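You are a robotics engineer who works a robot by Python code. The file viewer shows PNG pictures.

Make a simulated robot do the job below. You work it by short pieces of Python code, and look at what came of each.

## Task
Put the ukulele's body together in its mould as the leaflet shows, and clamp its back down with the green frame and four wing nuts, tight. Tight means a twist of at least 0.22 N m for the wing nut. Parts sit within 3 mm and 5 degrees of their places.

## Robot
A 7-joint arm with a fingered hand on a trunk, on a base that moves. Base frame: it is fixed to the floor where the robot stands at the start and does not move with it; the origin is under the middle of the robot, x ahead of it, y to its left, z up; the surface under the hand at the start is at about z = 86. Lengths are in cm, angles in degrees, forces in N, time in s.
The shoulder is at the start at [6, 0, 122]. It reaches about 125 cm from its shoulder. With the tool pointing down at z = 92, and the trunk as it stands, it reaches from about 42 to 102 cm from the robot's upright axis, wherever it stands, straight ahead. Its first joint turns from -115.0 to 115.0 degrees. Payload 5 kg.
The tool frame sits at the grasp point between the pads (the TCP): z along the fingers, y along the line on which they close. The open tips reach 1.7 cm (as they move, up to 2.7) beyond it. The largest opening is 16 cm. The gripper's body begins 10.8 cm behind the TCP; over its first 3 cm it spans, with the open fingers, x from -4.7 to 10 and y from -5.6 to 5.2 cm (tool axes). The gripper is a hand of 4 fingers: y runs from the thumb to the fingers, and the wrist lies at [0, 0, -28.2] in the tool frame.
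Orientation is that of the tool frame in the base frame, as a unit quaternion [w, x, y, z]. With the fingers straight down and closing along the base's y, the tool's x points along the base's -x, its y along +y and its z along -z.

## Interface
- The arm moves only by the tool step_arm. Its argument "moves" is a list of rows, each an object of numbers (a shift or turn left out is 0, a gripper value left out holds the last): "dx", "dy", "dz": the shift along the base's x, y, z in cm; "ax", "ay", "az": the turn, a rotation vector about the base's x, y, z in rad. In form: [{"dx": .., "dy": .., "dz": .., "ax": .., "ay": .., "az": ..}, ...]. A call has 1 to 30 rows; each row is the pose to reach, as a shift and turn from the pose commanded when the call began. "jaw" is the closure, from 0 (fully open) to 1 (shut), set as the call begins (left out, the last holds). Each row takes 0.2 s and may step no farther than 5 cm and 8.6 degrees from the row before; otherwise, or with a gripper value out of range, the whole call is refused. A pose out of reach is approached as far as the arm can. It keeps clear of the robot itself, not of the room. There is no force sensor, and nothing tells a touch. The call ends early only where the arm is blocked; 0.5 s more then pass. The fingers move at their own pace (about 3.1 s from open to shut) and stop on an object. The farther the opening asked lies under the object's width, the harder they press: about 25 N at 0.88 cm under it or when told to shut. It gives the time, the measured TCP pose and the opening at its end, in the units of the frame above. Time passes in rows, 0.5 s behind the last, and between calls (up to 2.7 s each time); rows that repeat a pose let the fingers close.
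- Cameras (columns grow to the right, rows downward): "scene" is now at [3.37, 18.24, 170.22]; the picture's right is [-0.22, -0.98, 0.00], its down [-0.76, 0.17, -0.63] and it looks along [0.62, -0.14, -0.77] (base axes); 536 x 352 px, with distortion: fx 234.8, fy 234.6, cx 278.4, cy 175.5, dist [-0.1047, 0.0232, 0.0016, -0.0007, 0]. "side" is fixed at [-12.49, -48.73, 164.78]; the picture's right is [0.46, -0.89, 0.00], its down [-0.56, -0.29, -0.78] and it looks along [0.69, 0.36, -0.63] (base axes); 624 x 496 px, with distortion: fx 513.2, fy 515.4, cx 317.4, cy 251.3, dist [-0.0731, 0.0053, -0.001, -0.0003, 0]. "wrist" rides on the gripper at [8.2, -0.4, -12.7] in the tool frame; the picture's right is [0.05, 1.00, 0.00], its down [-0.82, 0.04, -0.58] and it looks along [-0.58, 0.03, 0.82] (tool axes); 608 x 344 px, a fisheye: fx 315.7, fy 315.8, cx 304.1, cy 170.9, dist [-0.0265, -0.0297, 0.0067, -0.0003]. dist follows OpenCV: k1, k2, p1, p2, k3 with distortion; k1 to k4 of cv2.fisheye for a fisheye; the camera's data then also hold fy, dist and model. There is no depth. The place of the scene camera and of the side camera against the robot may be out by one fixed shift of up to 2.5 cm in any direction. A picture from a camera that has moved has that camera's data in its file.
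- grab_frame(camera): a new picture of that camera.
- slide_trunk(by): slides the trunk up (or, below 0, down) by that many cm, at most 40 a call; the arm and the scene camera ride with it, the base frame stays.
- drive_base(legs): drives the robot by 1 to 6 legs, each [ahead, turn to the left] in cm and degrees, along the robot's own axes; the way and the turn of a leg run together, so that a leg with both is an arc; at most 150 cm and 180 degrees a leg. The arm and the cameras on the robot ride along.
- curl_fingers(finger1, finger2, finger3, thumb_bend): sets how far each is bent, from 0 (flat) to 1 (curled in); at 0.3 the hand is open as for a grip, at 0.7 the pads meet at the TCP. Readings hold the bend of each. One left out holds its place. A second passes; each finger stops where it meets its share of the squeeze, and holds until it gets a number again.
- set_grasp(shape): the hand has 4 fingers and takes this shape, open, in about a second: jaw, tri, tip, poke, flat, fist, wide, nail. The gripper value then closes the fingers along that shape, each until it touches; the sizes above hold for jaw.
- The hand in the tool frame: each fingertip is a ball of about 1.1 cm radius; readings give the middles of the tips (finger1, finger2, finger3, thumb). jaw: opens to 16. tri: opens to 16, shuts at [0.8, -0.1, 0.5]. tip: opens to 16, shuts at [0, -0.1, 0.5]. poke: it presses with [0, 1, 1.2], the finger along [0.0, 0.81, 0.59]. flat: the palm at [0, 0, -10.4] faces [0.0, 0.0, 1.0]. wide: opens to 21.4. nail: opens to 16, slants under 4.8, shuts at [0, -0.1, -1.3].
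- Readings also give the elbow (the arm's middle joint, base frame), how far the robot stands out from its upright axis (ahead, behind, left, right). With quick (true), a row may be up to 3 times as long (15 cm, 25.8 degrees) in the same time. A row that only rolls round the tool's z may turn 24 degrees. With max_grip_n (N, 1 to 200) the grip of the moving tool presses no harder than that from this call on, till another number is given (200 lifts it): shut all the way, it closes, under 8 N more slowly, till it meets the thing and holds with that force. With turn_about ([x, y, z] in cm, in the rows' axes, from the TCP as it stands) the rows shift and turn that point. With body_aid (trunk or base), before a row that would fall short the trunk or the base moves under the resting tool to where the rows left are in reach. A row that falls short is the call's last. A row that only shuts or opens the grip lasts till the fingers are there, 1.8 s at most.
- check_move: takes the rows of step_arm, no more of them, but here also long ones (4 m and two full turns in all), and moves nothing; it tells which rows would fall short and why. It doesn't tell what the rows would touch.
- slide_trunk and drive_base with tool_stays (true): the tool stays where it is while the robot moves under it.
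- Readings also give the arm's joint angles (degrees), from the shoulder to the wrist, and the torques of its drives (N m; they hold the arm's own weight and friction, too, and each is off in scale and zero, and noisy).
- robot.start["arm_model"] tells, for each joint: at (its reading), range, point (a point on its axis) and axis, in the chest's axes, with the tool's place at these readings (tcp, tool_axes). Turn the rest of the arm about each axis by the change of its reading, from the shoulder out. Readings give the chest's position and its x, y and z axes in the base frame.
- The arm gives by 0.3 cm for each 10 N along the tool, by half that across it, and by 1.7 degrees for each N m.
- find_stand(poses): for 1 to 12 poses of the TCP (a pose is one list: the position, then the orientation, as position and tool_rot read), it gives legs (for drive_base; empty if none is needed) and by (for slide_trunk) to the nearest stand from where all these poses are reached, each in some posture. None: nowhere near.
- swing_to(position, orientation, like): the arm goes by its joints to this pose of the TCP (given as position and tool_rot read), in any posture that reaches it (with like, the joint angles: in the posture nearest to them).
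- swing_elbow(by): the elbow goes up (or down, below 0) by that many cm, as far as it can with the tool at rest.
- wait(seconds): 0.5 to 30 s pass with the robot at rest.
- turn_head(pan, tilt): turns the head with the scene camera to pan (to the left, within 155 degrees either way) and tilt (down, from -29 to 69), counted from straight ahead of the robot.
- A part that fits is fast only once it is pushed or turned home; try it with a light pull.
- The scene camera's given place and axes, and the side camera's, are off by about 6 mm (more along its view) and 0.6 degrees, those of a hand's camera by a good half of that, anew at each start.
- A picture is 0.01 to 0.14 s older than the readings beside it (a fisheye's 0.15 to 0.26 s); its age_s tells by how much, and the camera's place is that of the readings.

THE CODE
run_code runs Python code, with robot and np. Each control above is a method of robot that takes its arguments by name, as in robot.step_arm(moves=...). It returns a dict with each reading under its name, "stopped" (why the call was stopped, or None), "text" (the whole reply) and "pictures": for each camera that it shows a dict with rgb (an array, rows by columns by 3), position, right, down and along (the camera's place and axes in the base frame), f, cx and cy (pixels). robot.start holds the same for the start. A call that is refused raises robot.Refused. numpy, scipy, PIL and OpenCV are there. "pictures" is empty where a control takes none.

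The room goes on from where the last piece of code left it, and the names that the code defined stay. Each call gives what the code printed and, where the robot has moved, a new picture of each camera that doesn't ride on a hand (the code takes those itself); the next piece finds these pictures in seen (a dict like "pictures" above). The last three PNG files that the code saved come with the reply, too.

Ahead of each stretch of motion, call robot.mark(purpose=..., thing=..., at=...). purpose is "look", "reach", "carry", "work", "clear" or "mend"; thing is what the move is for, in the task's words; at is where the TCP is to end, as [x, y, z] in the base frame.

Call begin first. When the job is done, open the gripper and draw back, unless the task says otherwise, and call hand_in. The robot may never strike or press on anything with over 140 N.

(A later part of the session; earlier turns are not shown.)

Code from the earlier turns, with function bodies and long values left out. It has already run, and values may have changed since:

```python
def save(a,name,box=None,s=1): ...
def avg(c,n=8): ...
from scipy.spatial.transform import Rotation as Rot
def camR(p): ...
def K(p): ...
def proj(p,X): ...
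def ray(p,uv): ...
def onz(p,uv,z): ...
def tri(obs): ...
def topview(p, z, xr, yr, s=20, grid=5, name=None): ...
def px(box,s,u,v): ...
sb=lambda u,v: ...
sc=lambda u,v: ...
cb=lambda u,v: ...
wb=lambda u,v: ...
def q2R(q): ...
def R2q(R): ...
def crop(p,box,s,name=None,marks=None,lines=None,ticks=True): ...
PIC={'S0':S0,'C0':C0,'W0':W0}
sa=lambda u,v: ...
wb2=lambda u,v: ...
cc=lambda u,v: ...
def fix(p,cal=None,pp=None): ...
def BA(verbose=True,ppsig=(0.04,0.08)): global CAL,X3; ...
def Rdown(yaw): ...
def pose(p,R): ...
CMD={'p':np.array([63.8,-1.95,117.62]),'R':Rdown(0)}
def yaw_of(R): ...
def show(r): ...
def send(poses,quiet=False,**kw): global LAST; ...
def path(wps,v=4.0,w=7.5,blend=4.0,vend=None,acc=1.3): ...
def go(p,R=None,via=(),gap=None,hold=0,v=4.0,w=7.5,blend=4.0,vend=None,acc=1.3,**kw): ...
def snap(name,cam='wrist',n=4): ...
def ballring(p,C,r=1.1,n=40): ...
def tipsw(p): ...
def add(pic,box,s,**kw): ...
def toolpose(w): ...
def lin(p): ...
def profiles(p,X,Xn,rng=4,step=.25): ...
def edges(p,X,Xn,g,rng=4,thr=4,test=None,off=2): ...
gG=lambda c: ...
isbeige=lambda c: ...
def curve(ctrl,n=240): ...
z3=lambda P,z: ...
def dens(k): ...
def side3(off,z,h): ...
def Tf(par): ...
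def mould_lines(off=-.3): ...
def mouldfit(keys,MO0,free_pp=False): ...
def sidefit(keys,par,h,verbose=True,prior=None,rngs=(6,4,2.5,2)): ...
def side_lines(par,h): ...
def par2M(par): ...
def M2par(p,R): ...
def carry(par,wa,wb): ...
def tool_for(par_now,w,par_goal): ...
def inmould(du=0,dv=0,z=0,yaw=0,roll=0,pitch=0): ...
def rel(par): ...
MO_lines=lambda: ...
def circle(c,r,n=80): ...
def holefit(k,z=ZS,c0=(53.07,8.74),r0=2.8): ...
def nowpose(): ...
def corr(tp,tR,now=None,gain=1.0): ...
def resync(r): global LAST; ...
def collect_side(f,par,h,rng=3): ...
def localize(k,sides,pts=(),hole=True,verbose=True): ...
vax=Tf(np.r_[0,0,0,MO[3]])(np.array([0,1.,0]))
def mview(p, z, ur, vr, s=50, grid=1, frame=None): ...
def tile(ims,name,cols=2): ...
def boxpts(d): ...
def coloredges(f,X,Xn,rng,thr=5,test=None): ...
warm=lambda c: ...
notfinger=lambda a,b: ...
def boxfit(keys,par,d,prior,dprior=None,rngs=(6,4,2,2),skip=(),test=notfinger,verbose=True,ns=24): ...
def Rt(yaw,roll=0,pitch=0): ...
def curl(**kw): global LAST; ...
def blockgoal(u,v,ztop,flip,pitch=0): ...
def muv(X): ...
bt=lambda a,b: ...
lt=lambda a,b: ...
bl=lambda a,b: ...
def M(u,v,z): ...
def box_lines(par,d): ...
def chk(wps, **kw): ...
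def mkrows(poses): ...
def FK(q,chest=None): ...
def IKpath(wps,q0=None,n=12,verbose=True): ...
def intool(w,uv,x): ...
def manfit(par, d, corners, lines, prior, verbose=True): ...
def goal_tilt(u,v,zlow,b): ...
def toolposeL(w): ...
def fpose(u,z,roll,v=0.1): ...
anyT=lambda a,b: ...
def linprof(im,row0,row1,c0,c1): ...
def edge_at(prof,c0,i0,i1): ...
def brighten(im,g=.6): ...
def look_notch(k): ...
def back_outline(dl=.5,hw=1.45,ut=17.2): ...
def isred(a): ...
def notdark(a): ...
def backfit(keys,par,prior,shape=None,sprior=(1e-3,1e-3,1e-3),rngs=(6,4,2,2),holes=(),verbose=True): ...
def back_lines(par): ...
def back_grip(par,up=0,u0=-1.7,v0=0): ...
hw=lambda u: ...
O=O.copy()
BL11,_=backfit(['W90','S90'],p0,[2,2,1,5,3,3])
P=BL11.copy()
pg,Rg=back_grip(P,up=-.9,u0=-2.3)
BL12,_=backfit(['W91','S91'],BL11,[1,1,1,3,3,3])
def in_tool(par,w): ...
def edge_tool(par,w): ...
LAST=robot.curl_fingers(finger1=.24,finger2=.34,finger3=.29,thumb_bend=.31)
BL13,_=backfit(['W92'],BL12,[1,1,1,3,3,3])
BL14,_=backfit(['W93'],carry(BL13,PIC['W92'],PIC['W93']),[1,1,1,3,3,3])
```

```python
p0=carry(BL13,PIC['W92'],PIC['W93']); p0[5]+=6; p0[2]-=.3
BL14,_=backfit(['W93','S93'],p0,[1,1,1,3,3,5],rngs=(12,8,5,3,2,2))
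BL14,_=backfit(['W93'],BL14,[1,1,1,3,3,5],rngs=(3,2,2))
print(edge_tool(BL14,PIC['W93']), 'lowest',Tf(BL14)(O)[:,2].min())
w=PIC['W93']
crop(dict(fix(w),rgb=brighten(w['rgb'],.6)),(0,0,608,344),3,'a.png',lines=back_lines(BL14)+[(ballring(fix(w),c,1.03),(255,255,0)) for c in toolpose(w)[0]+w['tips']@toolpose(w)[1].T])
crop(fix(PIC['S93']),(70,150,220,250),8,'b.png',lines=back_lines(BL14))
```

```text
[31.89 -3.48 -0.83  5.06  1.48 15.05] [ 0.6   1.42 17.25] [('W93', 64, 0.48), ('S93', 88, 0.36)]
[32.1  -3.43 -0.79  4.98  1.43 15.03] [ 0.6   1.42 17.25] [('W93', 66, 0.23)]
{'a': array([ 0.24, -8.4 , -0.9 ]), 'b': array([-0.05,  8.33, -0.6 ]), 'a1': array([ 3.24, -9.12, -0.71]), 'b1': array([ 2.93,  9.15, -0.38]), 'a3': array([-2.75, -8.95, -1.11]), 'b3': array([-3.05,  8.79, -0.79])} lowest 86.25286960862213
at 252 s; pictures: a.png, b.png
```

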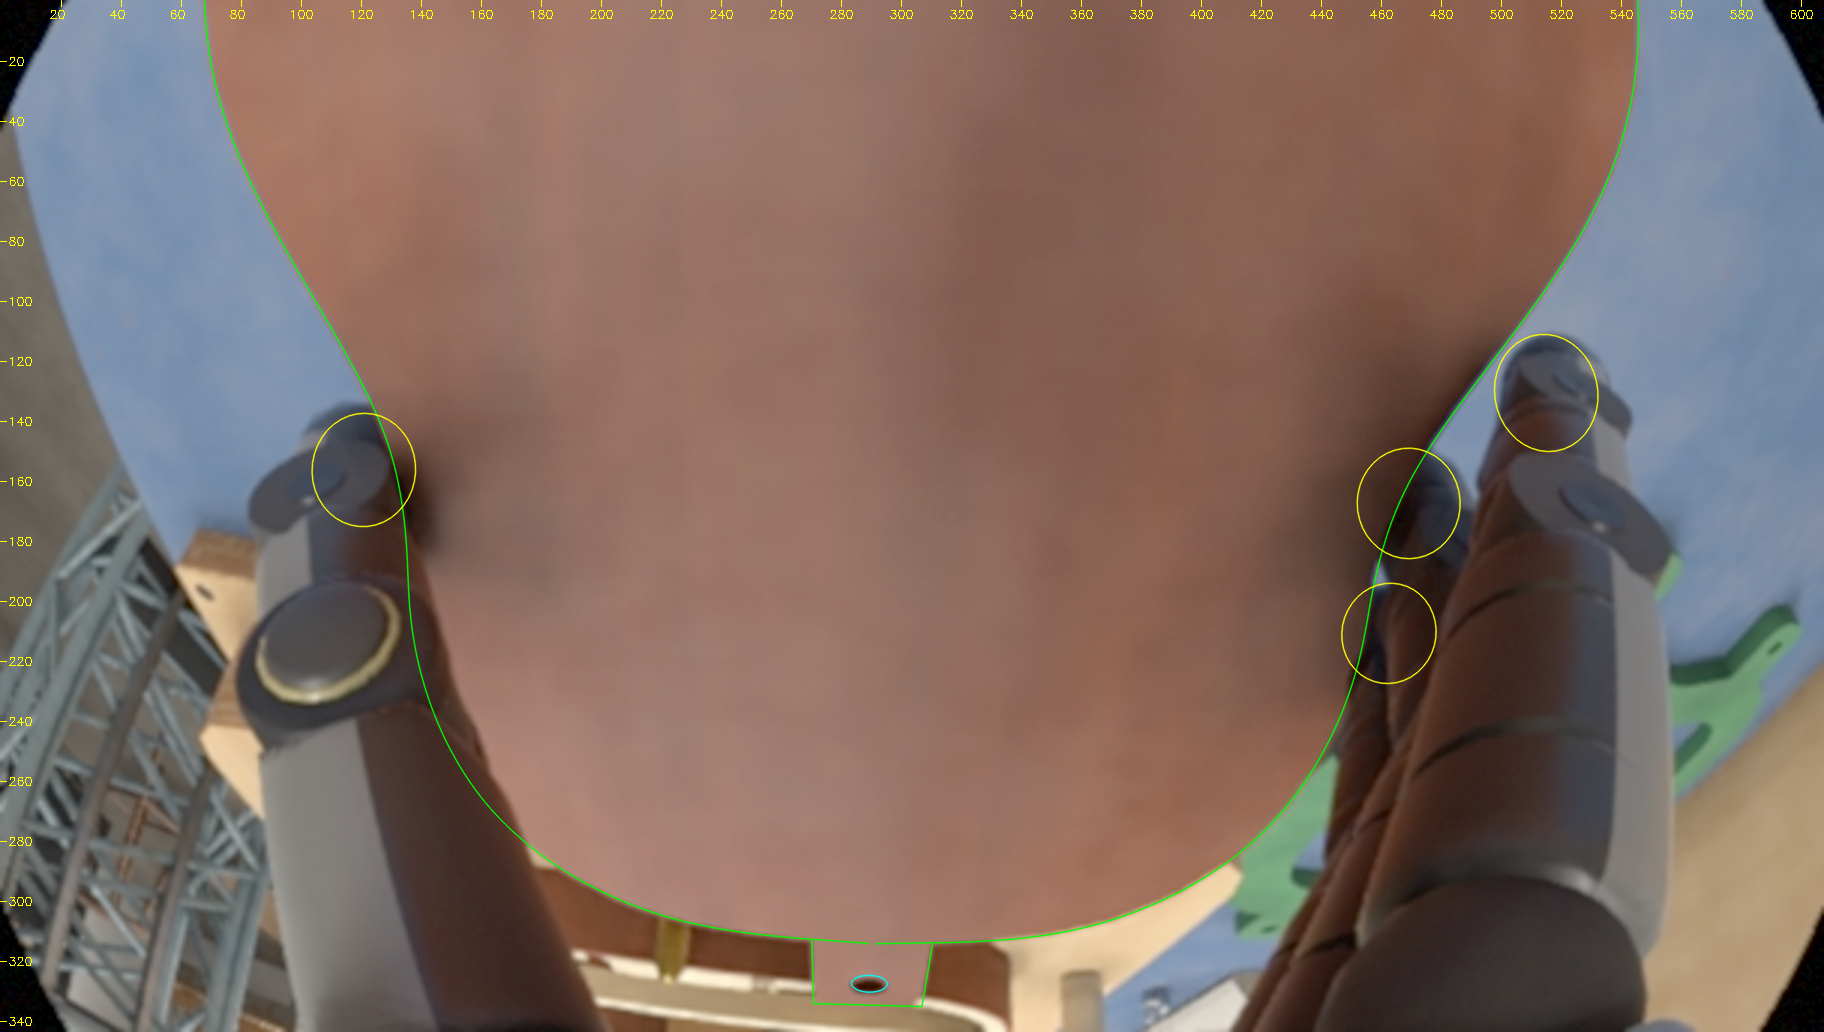

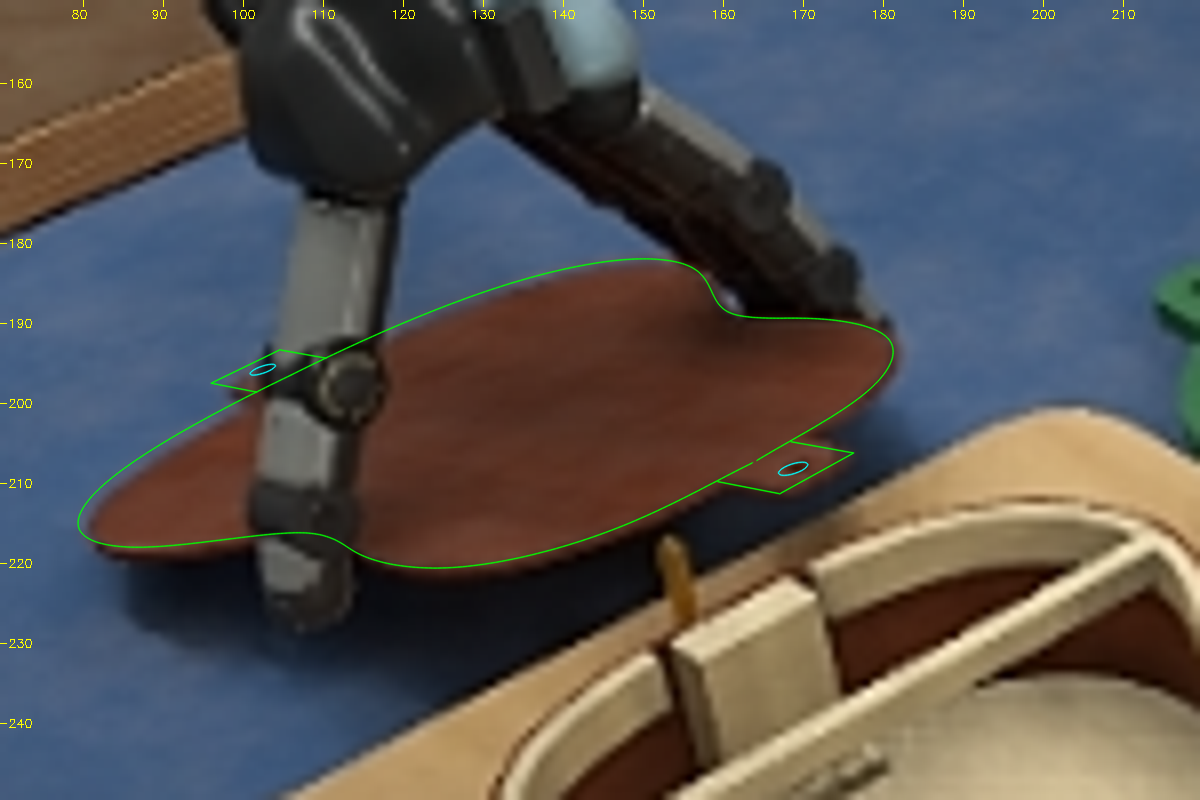

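```python
LAST=robot.curl_fingers(finger1=.26); print(LAST['fingertips'],LAST['bend'])
snap('W94','wrist')
BL15,_=backfit(['W94'],BL14,[1,1,1,3,3,5],rngs=(8,5,3,2,2))
print(edge_tool(BL15,PIC['W94']), 'lowest',Tf(BL15)(O)[:,2].min())
w=PIC['W94']
crop(dict(fix(w),rgb=brighten(w['rgb'],.6)),(0,0,608,344),3,'a.png',lines=back_lines(BL15))
```

```text
[[2.98, 10.84, -0.17], [0.04, 9.38, 0.41], [-3.0, 10.04, 0.18], [-0.02, -9.88, 0.11]] [0.14, 0.28, 0.23, 0.21]
[32.08 -3.39 -0.81  5.02  1.2  14.99] [ 0.6   1.42 17.25] [('W94', 64, 0.21)]
{'a': array([ 0.21, -8.43, -0.85]), 'b': array([-0.06,  8.31, -0.62]), 'a1': array([ 3.22, -9.15, -0.66]), 'b1': array([ 2.92,  9.12, -0.4 ]), 'a3': array([-2.77, -8.98, -1.06]), 'b3': array([-3.06,  8.76, -0.81])} lowest 86.24676070454606
at 253 s; pictures: scene, side, a.png
```

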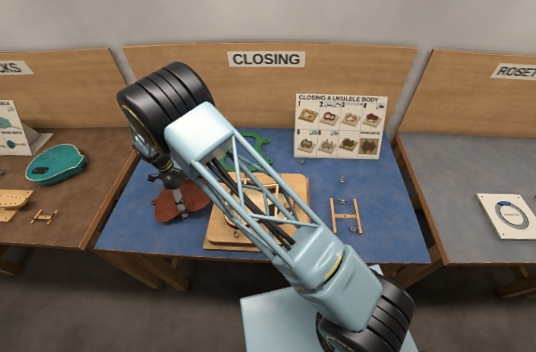

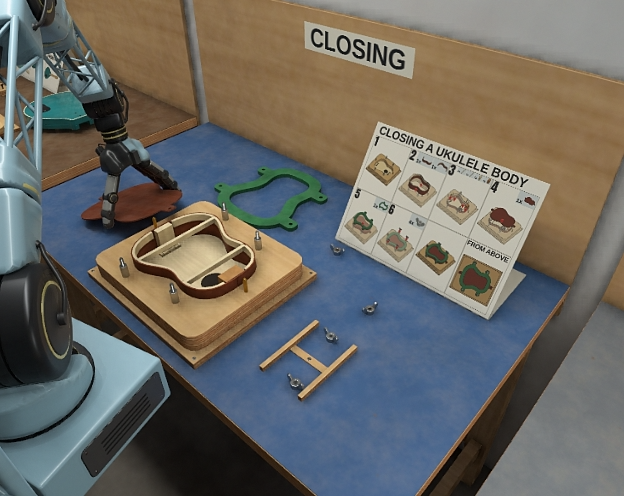

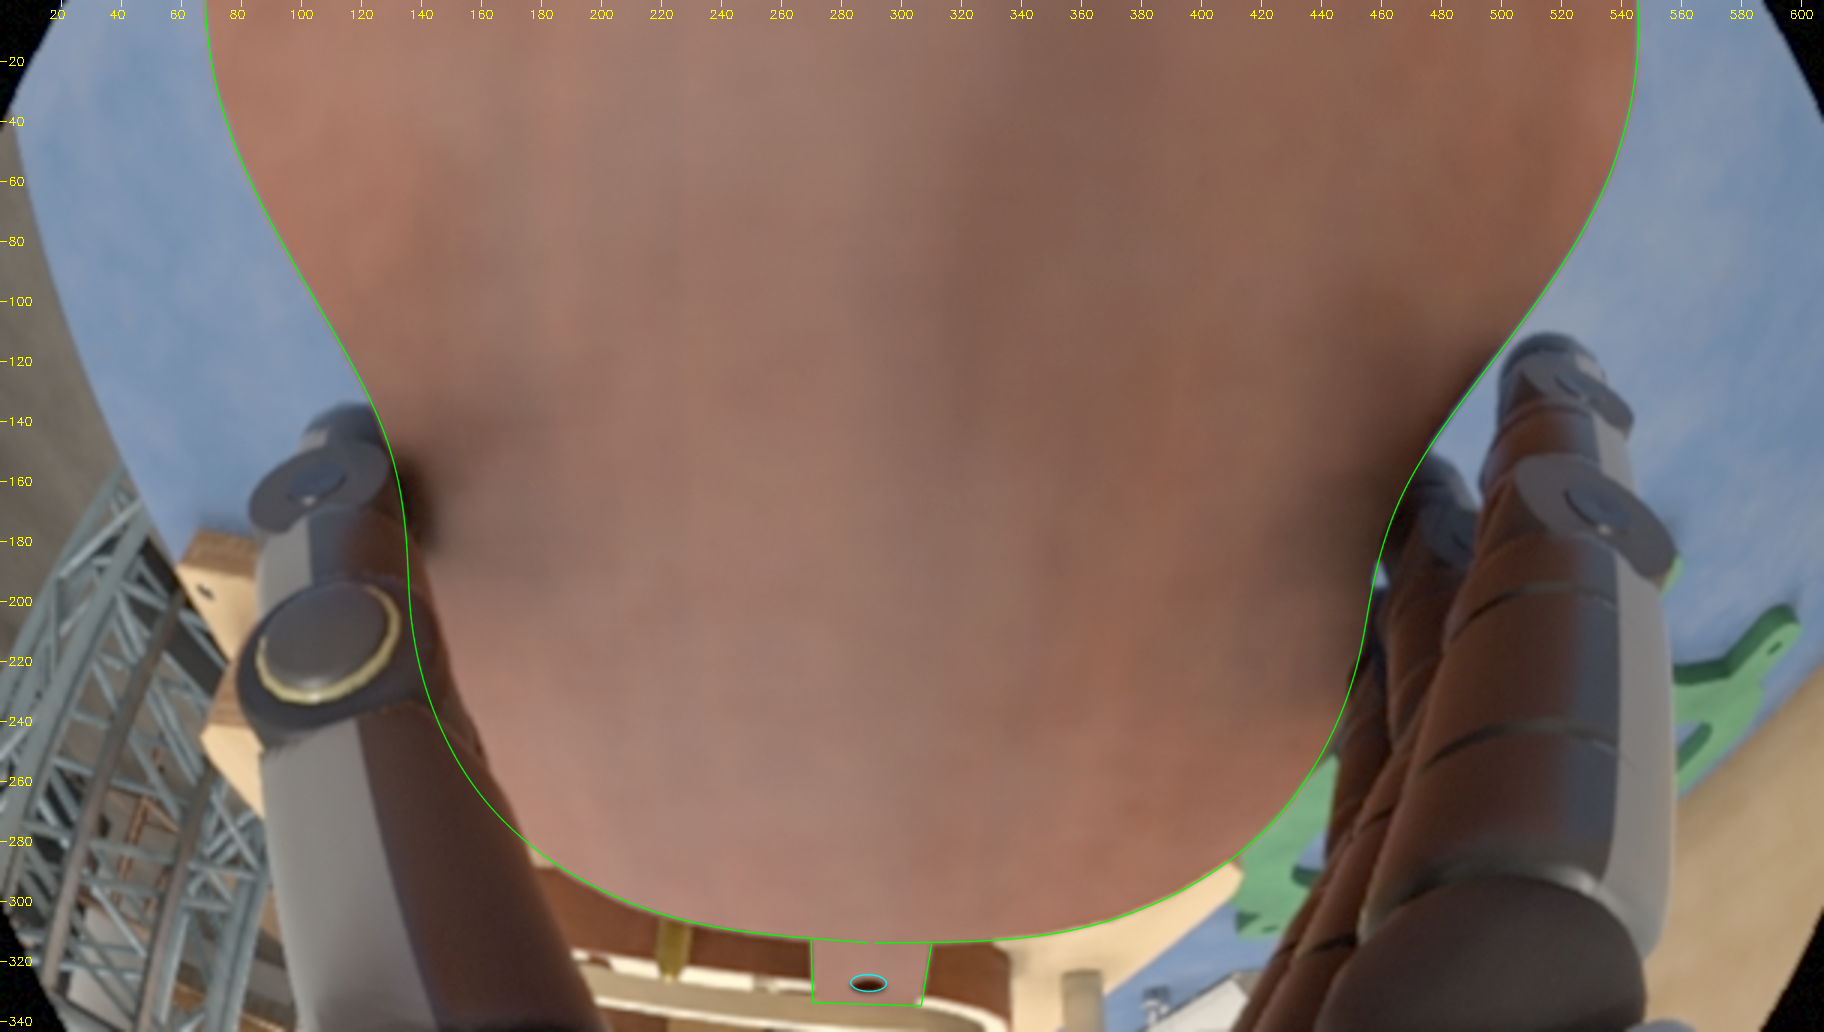

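```python
r=go(CMD['p']+[0,0,1.5],None,v=.6,acc=.3,hold=2)
snap('W95','wrist'); snap('S95','side')
p0=carry(BL15,PIC['W94'],PIC['W95']); p0[5]+=2
BL16,_=backfit(['W95','S95'],p0,[1,1,1,3,3,5],rngs=(14,10,8,5,3,2,2))
BL16,_=backfit(['W95'],BL16,[1,1,1,3,3,5],rngs=(3,2,2))
print(edge_tool(BL16,PIC['W95']), 'lowest',Tf(BL16)(O)[:,2].min())
w=PIC['W95']
crop(dict(fix(w),rgb=brighten(w['rgb'],.6)),(0,0,608,344),2,'a.png',lines=back_lines(BL16))
crop(fix(PIC['S95']),(70,150,220,250),8,'b.png',lines=back_lines(BL16))
```

```text
t 254.0 pos [65.95 41.25 92.34] err [0.15 0.   0.03] roterr [0.01 0.08 0.01] gap 19.54 stopped None
   q [-40.0, 51.2, -4.3, 84.7, -4.8, 52.7, 49.5] tau [0.13, -55.13, -1.26, -14.06, -0.15, 0.3, 0.06]
   tips [[2.98, 10.84, -0.17], [0.04, 9.38, 0.41], [-3.06, 9.93, 0.17], [-0.02, -9.88, 0.11]] bend [0.14, 0.28, 0.23, 0.21]
[31.79 -3.69  0.51  4.94  2.33 19.51] [ 0.6   1.42 17.25] [('W95', 71, 0.7), ('S95', 101, 0.36)]
[32.01 -3.7   0.54  5.03  2.47 19.28] [ 0.6   1.42 17.25] [('W95', 73, 0.36)]
{'a': array([ 0.2 , -8.35, -0.88]), 'b': array([-0.17,  8.37, -0.26]), 'a1': array([ 3.18, -9.07, -0.48]), 'b1': array([2.79, 9.19, 0.2 ]), 'a3': array([-2.76, -8.9 , -1.32]), 'b3': array([-3.15,  8.83, -0.67])} lowest 86.36119201581033
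at 254 s; pictures: scene, side, a.png, b.png
```

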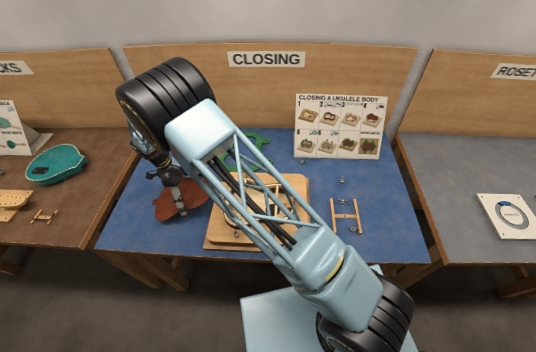

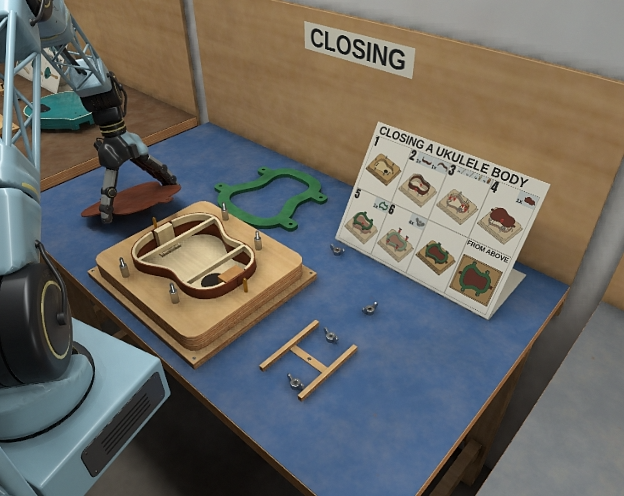

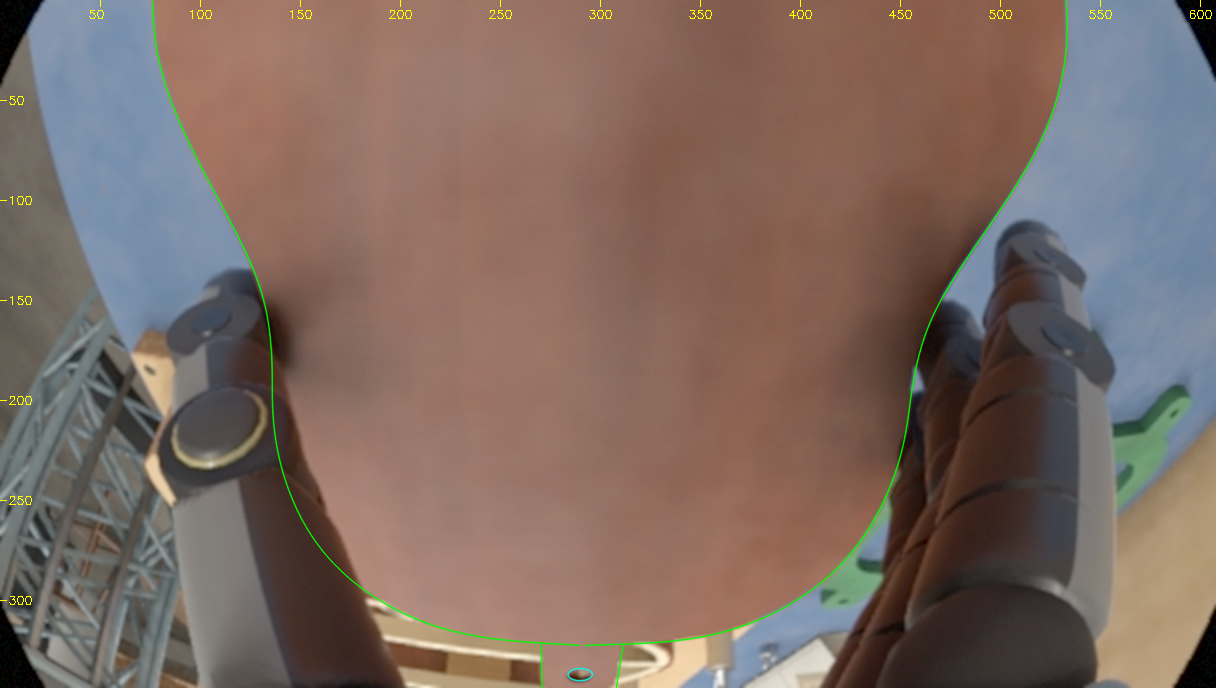

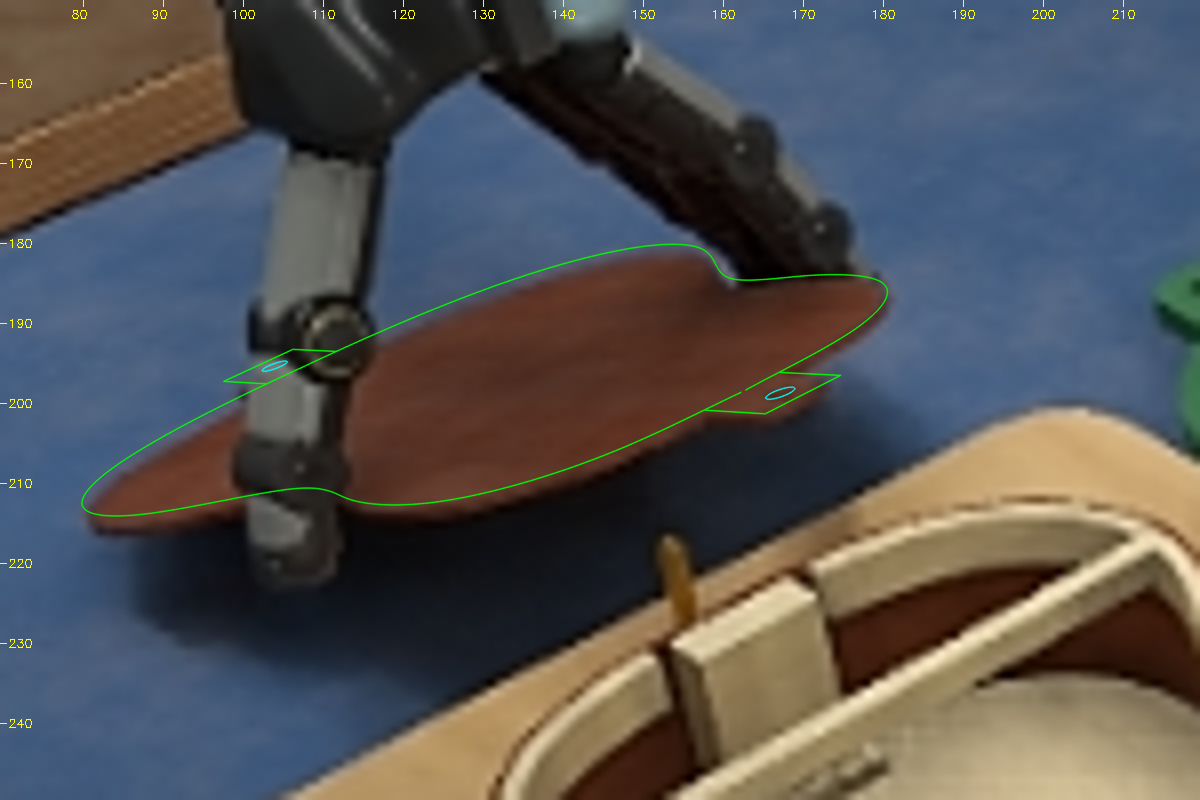

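```python
robot.mark(purpose='mend',thing='back',at=[float(x) for x in pg+[0,0,.35]])
r=go(pg+[0,0,.35],None,v=1.0,acc=.5,vend=.3,hold=1,max_grip_n=25)
snap('W96','wrist')
BL17,_=backfit(['W96'],BL13,[1,1,1,3,3,5],rngs=(14,10,8,5,3,2,2))
print(edge_tool(BL17,PIC['W96']), 'lowest',Tf(BL17)(O)[:,2].min())
w=PIC['W96']
crop(dict(fix(w),rgb=brighten(w['rgb'],.6)),(0,0,608,344),2,'a.png',lines=back_lines(BL17))
```

```text
t 255.5 pos [65.96 41.44 89.28] err [0.16 0.19 0.12] roterr [-0.02 -0.26 -0.12] gap 19.11 stopped None
   q [-40.1, 53.5, -4.5, 84.6, -4.7, 50.4, 49.9] tau [-0.31, -50.56, 0.88, -11.01, 0.13, -0.31, 0.01]
   tips [[2.94, 10.44, -0.03], [0.04, 9.38, 0.41], [-3.05, 9.88, 0.28], [-0.06, -9.84, 0.13]] bend [0.18, 0.28, 0.24, 0.21]
[31.97 -3.78 -2.2   4.39  2.85 10.53] [ 0.6   1.42 17.25] [('W96', 75, 0.43)]
{'a': array([ 0.19, -8.35, -0.89]), 'b': array([-0.2 ,  8.36, -0.07]), 'a1': array([ 3.21, -9.05, -0.96]), 'b1': array([ 2.78,  9.2 , -0.06]), 'a3': array([-2.8 , -8.93, -0.89]), 'b3': array([-3.22,  8.79, -0.02])} lowest 86.14924978263537
at 256 s; pictures: scene, side, a.png
```

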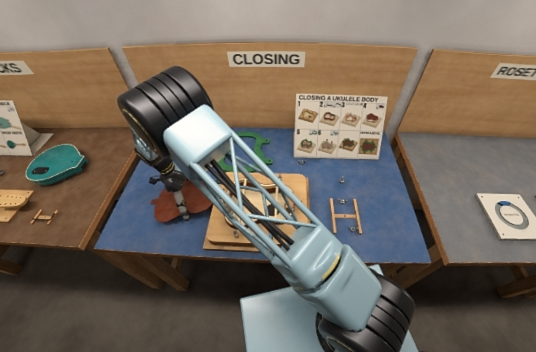

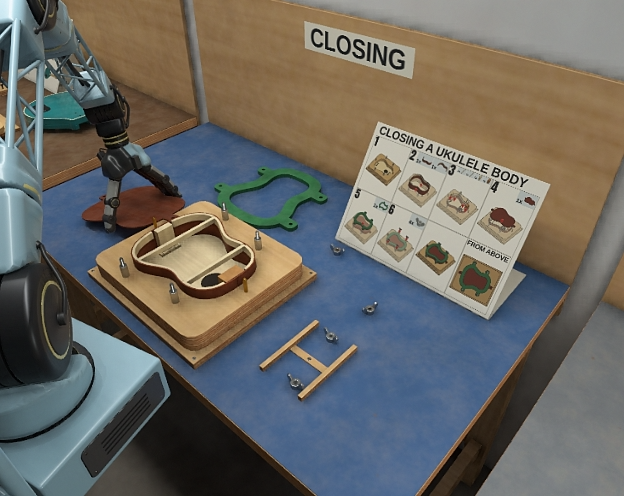

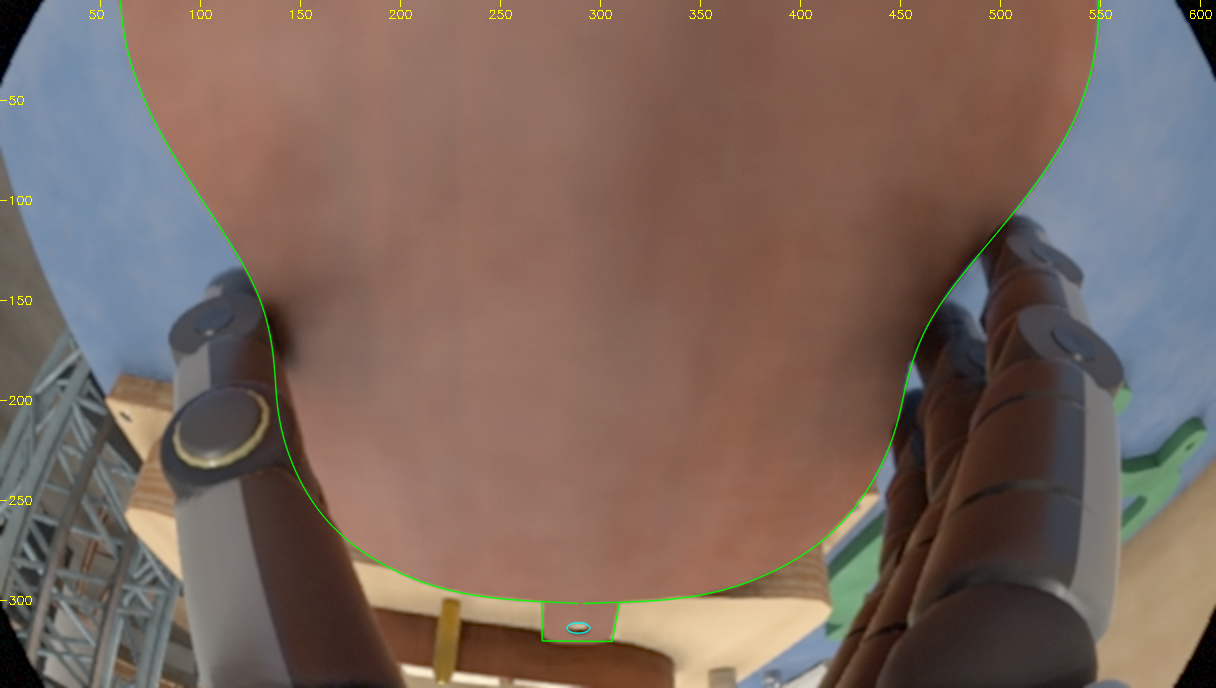

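```python
LAST=robot.curl_fingers(finger1=.10,finger2=.22,finger3=.18,thumb_bend=.17); show(LAST)
snap('W97','wrist')
BL18,_=backfit(['W97'],BL17,[1,1,1,3,3,5],rngs=(14,10,8,5,3,2,2))
print(edge_tool(BL18,PIC['W97']), 'lowest',Tf(BL18)(O)[:,2].min())
w=PIC['W97']
crop(dict(fix(w),rgb=brighten(w['rgb'],.6)),(0,0,608,344),2,'a.png',lines=back_lines(BL18))
```

```text
t 256.8 pos [65.88 41.2  89.03] err [ 0.08 -0.05 -0.13] roterr [-0.06  0.17 -0.  ] gap 21.09 stopped None
   q [-40.0, 53.7, -4.3, 84.5, -4.7, 50.5, 49.7] tau [-0.11, -56.54, -0.77, -13.13, -0.16, 0.15, -0.01]
   tips [[3.0, 11.93, -0.96], [0.05, 10.03, 0.2], [-2.99, 10.58, -0.1], [0.03, -10.5, -0.19]] bend [0.07, 0.21, 0.17, 0.22]
[32.08 -3.91 -2.04  4.39  1.08 10.44] [ 0.6   1.42 17.25] [('W97', 90, 0.33)]
{'a': array([ 0.15, -8.19, -0.92]), 'b': array([-0.31,  8.54, -0.7 ]), 'a1': array([ 3.17, -8.88, -0.97]), 'b1': array([ 2.67,  9.39, -0.73]), 'a3': array([-2.84, -8.78, -0.89]), 'b3': array([-3.32,  8.96, -0.65])} lowest 86.3499005554444
at 257 s; pictures: scene, side, a.png
```

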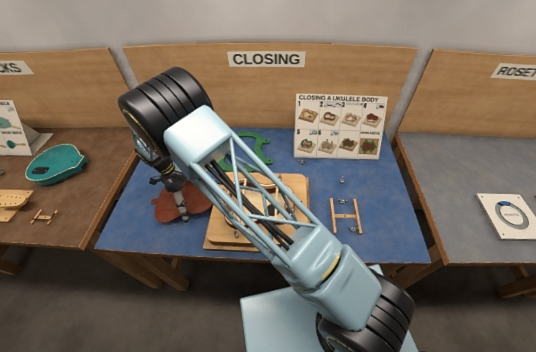

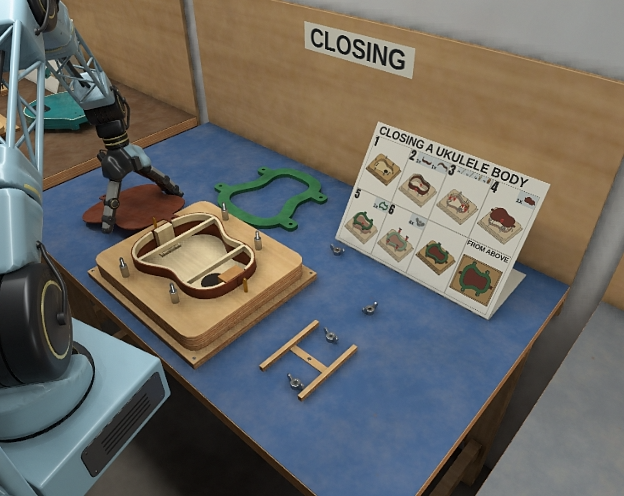

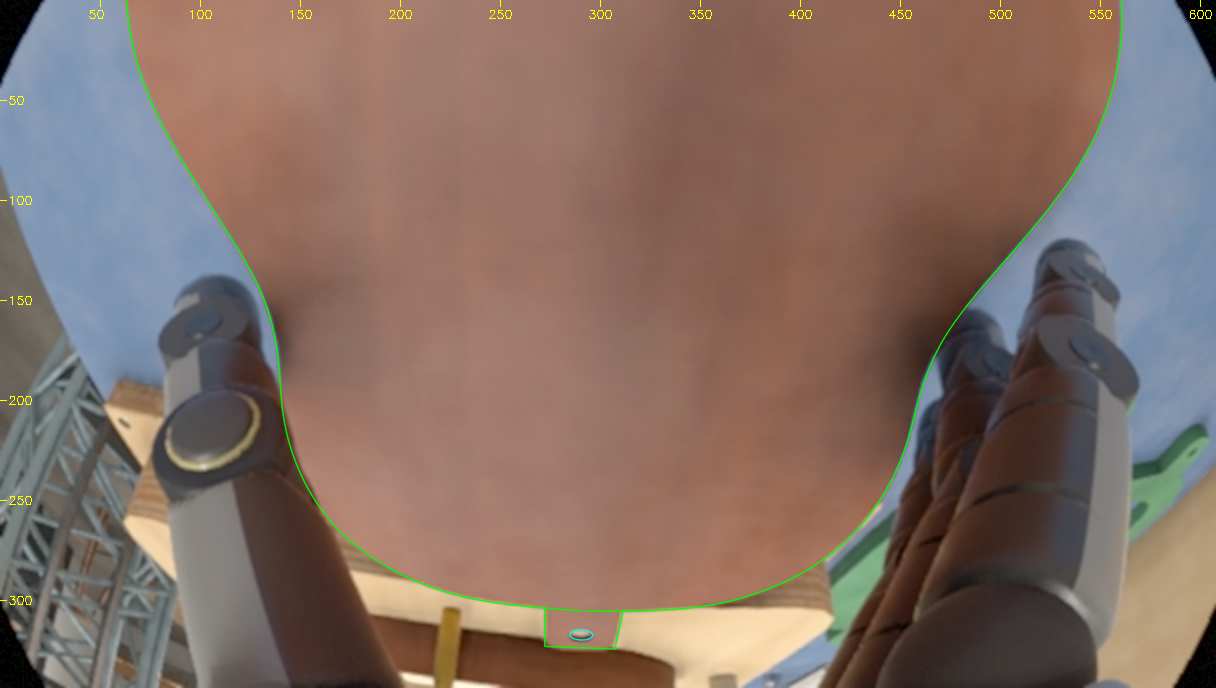

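```python
P=BL18.copy(); P[4]+=.4
pg,Rg=back_grip(P,up=-.82,u0=-2.3,v0=-.05)
print(pg-CMD['p'],np.degrees(Rot.from_matrix(Rg@CMD['R'].T).as_rotvec()))
r=go(pg,Rg,v=.5,acc=.3)
LAST=robot.curl_fingers(finger1=.30,finger2=.39,finger3=.35,thumb_bend=.37); show(LAST)
r=send([(CMD['p'],CMD['R'])]*2)
snap('W98','wrist')
BL19,_=backfit(['W98'],BL18,[1,1,1,3,3,5],rngs=(14,10,8,5,3,2,2))
print(edge_tool(BL19,PIC['W98']), 'lowest',Tf(BL19)(O)[:,2].min())
w=PIC['W98']
crop(dict(fix(w),rgb=brighten(w['rgb'],.6)),(0,0,608,344),3,'a.png',lines=back_lines(BL19))
```

```text
[ 0.14 -0.12 -0.16] [ 0.75  0.75 -1.72]
t 257.5 pos [65.91 41.15 88.87] err [-0.03  0.02 -0.12] roterr [ 0.04  0.15 -0.08] gap 20.79 stopped None
   q [-39.0, 54.0, -3.8, 84.2, -3.5, 50.7, 49.9] tau [0.79, -56.11, 0.5, -12.38, -0.1, 0.12, 0.04]
   tips [[2.96, 11.46, -0.78], [0.05, 10.03, 0.2], [-2.99, 10.58, -0.1], [-0.05, -10.51, -0.26]] bend [0.1, 0.22, 0.18, 0.22]
t 258.8 pos [65.91 41.16 88.92] err [-0.03  0.03 -0.07] roterr [ 0.12  0.07 -0.08] gap 19.02 stopped None
   q [-39.0, 53.9, -3.8, 84.2, -3.4, 50.6, 49.9] tau [0.79, -55.68, -0.32, -12.31, -0.14, 0.11, 0.01]
   tips [[2.98, 8.95, 0.77], [0.03, 8.76, 0.52], [-3.04, 9.16, 0.49], [0.0, -11.31, -0.77]] bend [0.3, 0.31, 0.29, 0.05]
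t 259.7 pos [65.91 41.17 88.88] err [-0.03  0.04 -0.11] roterr [ 0.12  0.07 -0.08] gap 19.33 stopped None
   q [-39.0, 54.0, -3.8, 84.2, -3.4, 50.6, 49.9] tau [0.16, -56.3, -0.04, -12.77, -0.09, 0.25, 0.0]
   tips [[2.98, 8.81, 0.94], [0.08, 7.3, 0.57], [-3.04, 9.16, 0.49], [0.04, -11.78, -1.15]] bend [0.31, 0.39, 0.29, 0.0]
[32.2  -3.25  1.2   1.94  1.44 -3.48] [ 0.6   1.42 17.25] [('W98', 27, 0.61)]
{'a': array([ 0.03, -9.1 , -3.72]), 'b': array([-0.54,  7.63, -3.62]), 'a1': array([ 2.97, -9.77, -4.45]), 'b1': array([ 2.34,  8.5 , -4.34]), 'a3': array([-2.86, -9.71, -3.  ]), 'b3': array([-3.47,  8.02, -2.89])} lowest 91.65652910305006
at 260 s; pictures: scene, side, a.png
```

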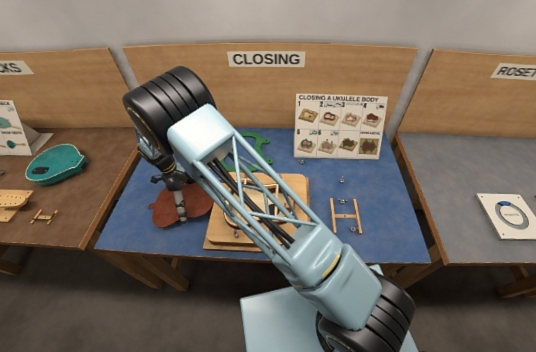

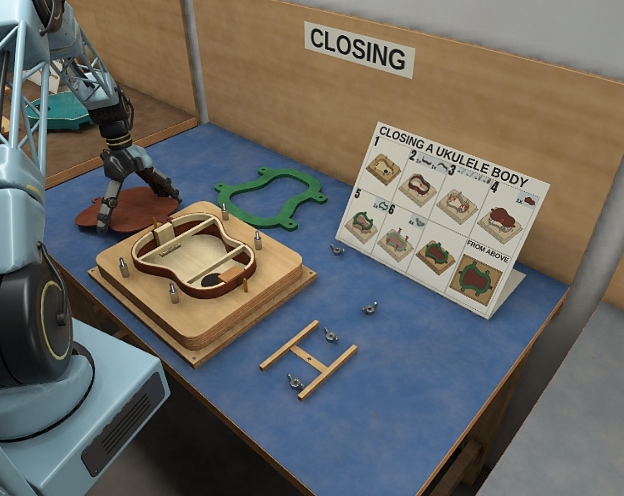

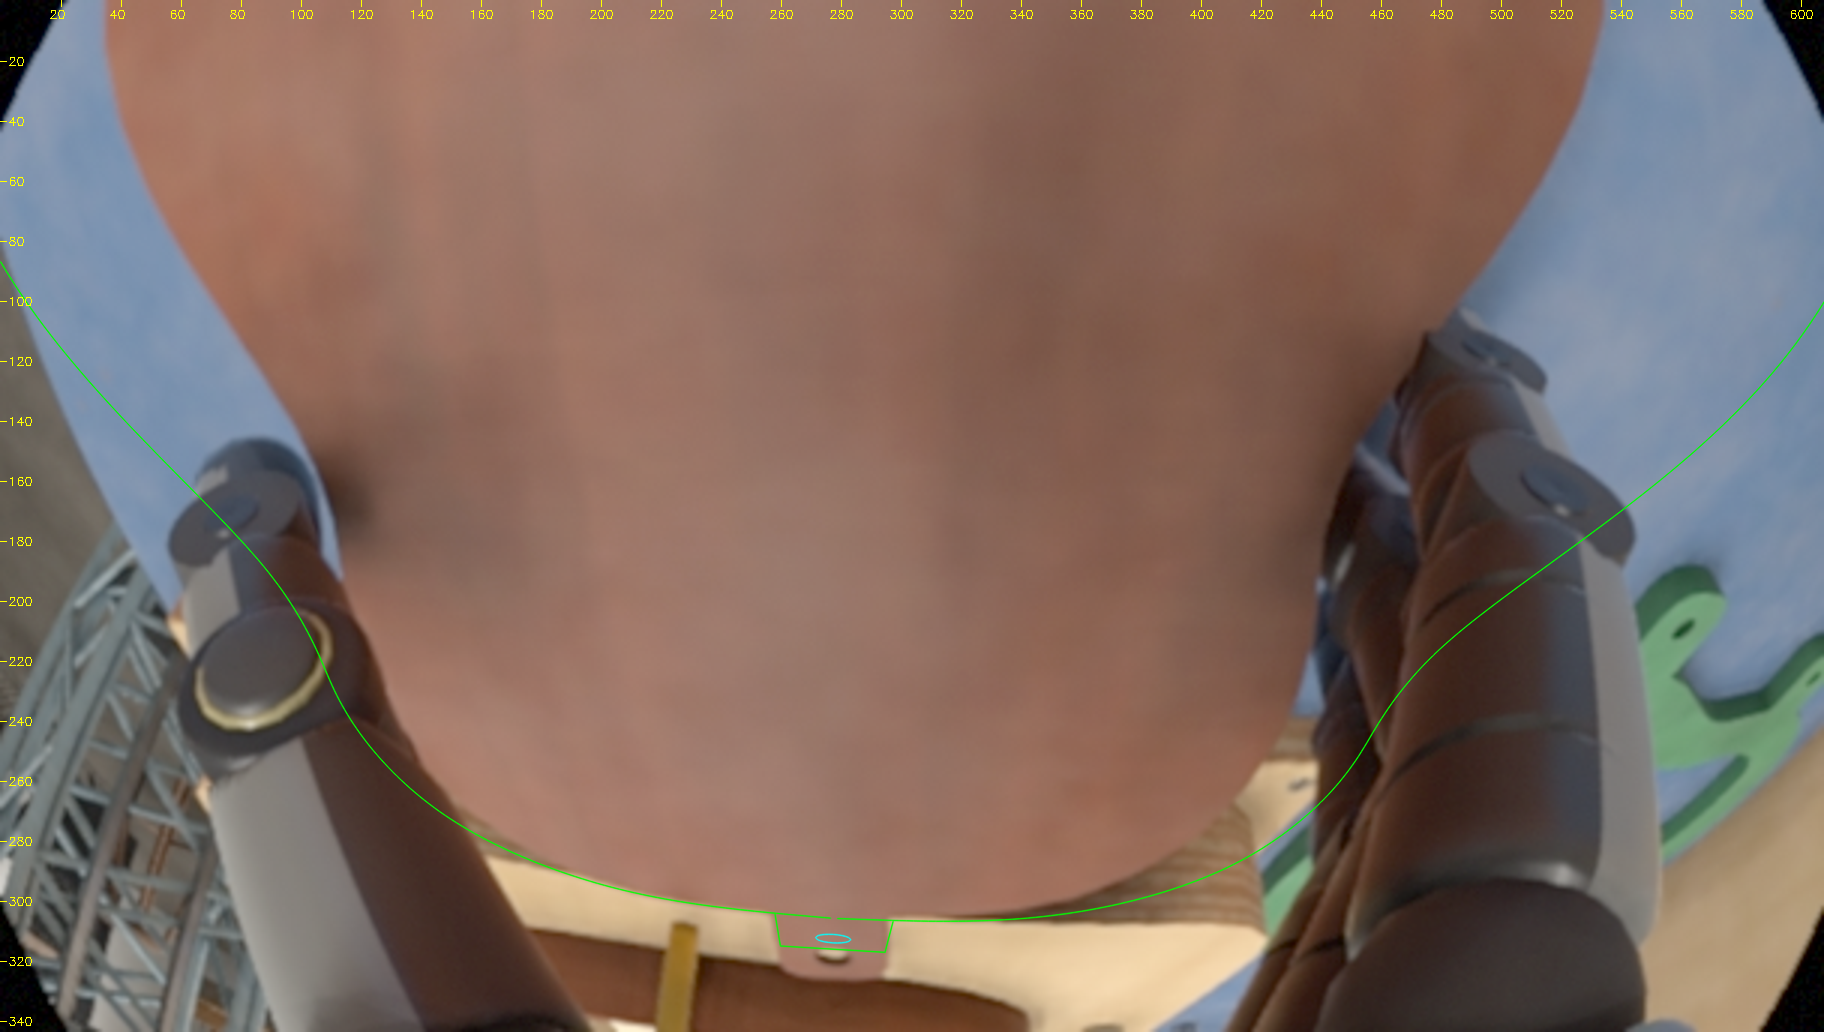

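```python
snap('S98','side')
p0=BL18.copy(); p0[:3]+=1.4*vax; p0[3]+=2
BL19,_=backfit(['W98','S98'],p0,[1,1,.3,3,3,1],rngs=(14,10,8,5,3,2,2))
BL19,_=backfit(['W98'],BL19,[1,1,1,3,3,5],rngs=(3,2,2))
print(edge_tool(BL19,PIC['W98']), 'lowest',Tf(BL19)(O)[:,2].min())
w=PIC['W98']
crop(dict(fix(w),rgb=brighten(w['rgb'],.6)),(0,0,608,344),2,'a.png',lines=back_lines(BL19))
crop(fix(PIC['S98']),(70,150,220,250),8,'b.png',lines=back_lines(BL19))
```

```text
[32.19 -2.   -2.03  6.73  0.78 10.67] [ 0.6   1.42 17.25] [('W98', 76, 0.73), ('S98', 71, 0.47)]
[32.34 -1.99 -2.    6.68  0.75 10.44] [ 0.6   1.42 17.25] [('W98', 72, 0.48)]
{'a': array([  0.11, -10.09,  -0.93]), 'b': array([ 0.8 ,  6.63, -1.26]), 'a1': array([  3.08, -10.98,  -0.91]), 'b1': array([ 3.83,  7.28, -1.28]), 'a3': array([ -2.9 , -10.47,  -0.92]), 'b3': array([-2.18,  7.26, -1.28])} lowest 86.39594804939695
at 260 s; pictures: a.png, b.png
```

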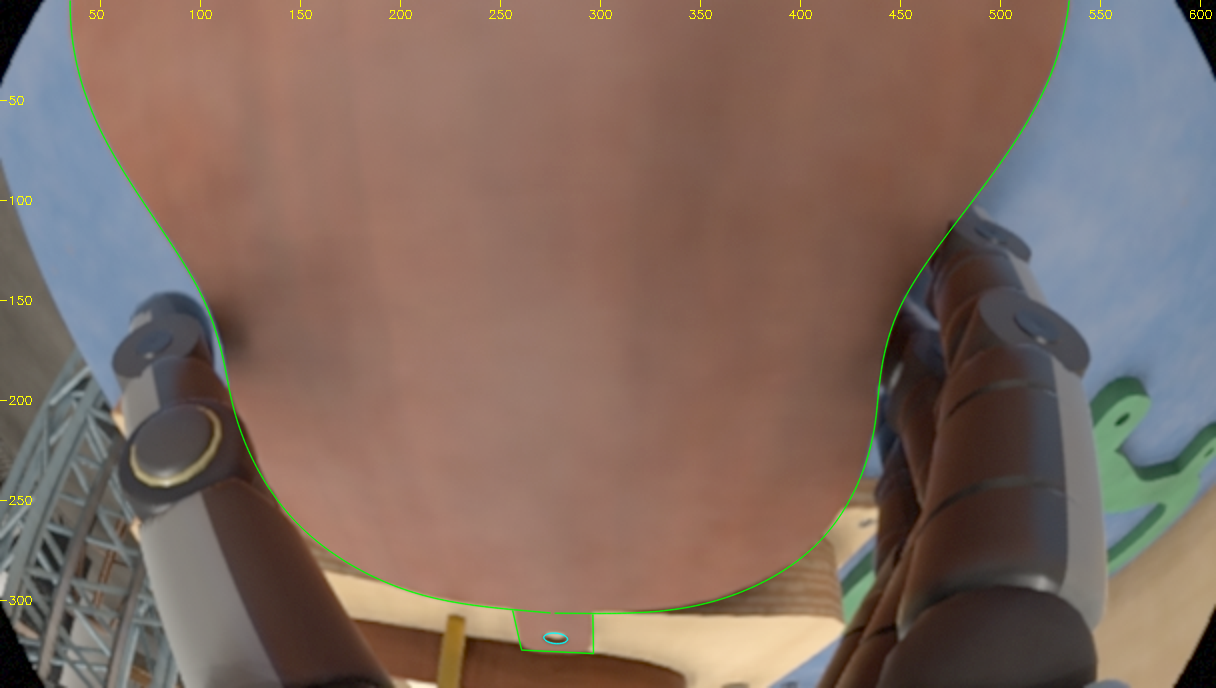

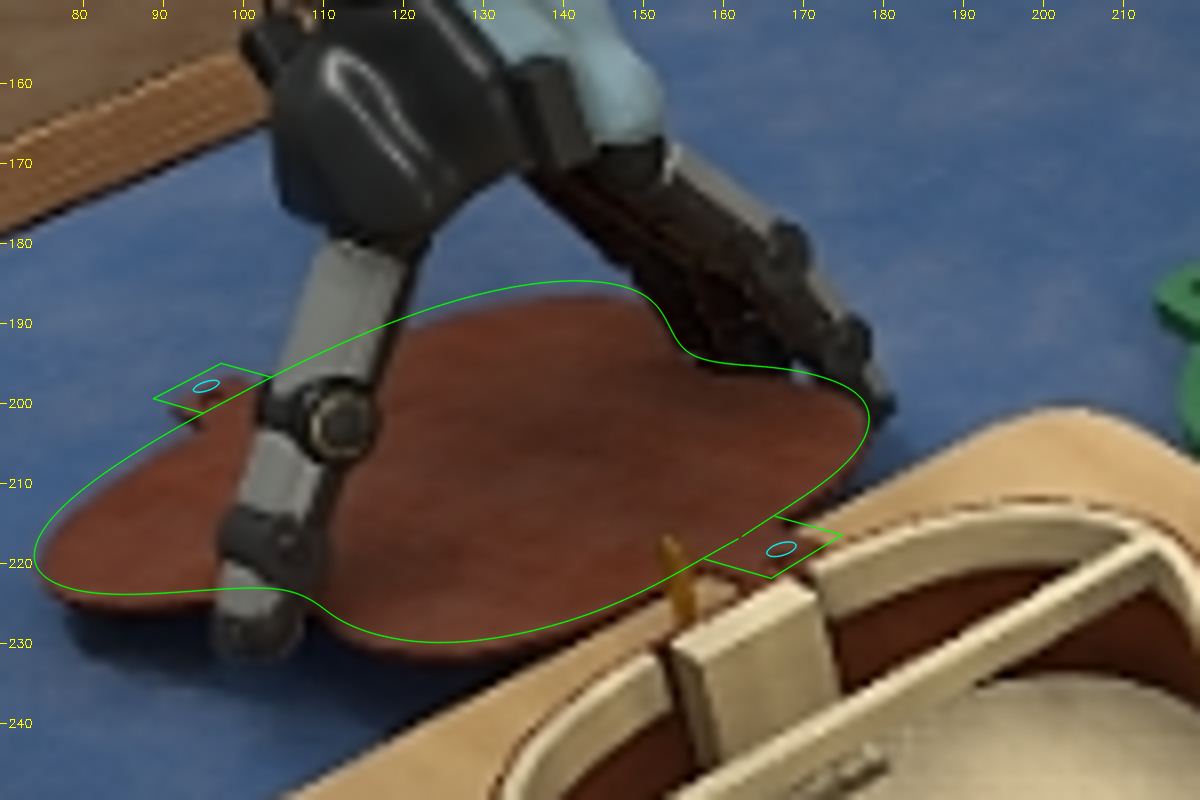

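```python
LAST=robot.curl_fingers(finger1=.145,finger2=.265,finger3=.205); show(LAST)
tp,tR=toolpose(PIC['W98'])
P=BL19.copy(); P[4]+=.2
pg,Rg=back_grip(P,up=-.75,u0=-2.2,v0=.1)
pg=pg+(CMD['p']-tp)
print(pg-CMD['p'],np.degrees(Rot.from_matrix(Rg@CMD['R'].T).as_rotvec()))
r=go(pg,Rg,v=.8,acc=.4,hold=1)
snap('W99','wrist')
BL20,_=backfit(['W99'],BL19,[1,1,1,3,3,5],rngs=(8,5,3,2,2))
print(edge_tool(BL20,PIC['W99']), 'lowest',Tf(BL20)(O)[:,2].min())
w=PIC['W99']
crop(dict(fix(w),rgb=brighten(w['rgb'],.6)),(0,0,608,344),3,'a.png',lines=back_lines(BL20))
```

```text
t 261.1 pos [65.9  41.17 88.88] err [-0.04  0.04 -0.11] roterr [ 0.12  0.07 -0.08] gap 21.44 stopped None
   q [-39.0, 54.0, -3.8, 84.2, -3.4, 50.6, 49.9] tau [0.12, -55.79, -0.62, -12.79, -0.15, 0.3, -0.01]
   tips [[2.97, 10.97, -0.39], [-0.02, 8.69, 0.64], [-3.02, 10.22, 0.08], [0.04, -11.78, -1.15]] bend [0.15, 0.32, 0.2, 0.0]
[-1.68  0.9   0.06] [-0.09 -0.51  2.38]
t 262.8 pos [64.3  42.15 89.13] err [0.03 0.12 0.07] roterr [0.14 0.25 0.11] gap 21.55 stopped None
   q [-40.5, 52.9, -3.7, 86.3, -4.3, 49.3, 49.7] tau [1.06, -54.88, -0.88, -13.32, -0.06, 0.26, -0.06]
   tips [[3.01, 11.1, -0.34], [0.03, 9.57, 0.37], [-3.02, 10.22, 0.08], [0.04, -11.78, -1.15]] bend [0.13, 0.26, 0.2, 0.0]
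[32.33 -1.6  -2.19  6.55  0.55 10.39] [ 0.6   1.42 17.25] [('W99', 84, 0.4)]
{'a': array([-0.01, -8.56, -0.71]), 'b': array([-0.09,  8.18, -0.84]), 'a1': array([ 2.99, -9.31, -0.7 ]), 'b1': array([ 2.91,  8.96, -0.84]), 'a3': array([-3.01, -9.08, -0.71]), 'b3': array([-3.09,  8.67, -0.84])} lowest 86.21829473015582
at 263 s; pictures: scene, side, a.png
```

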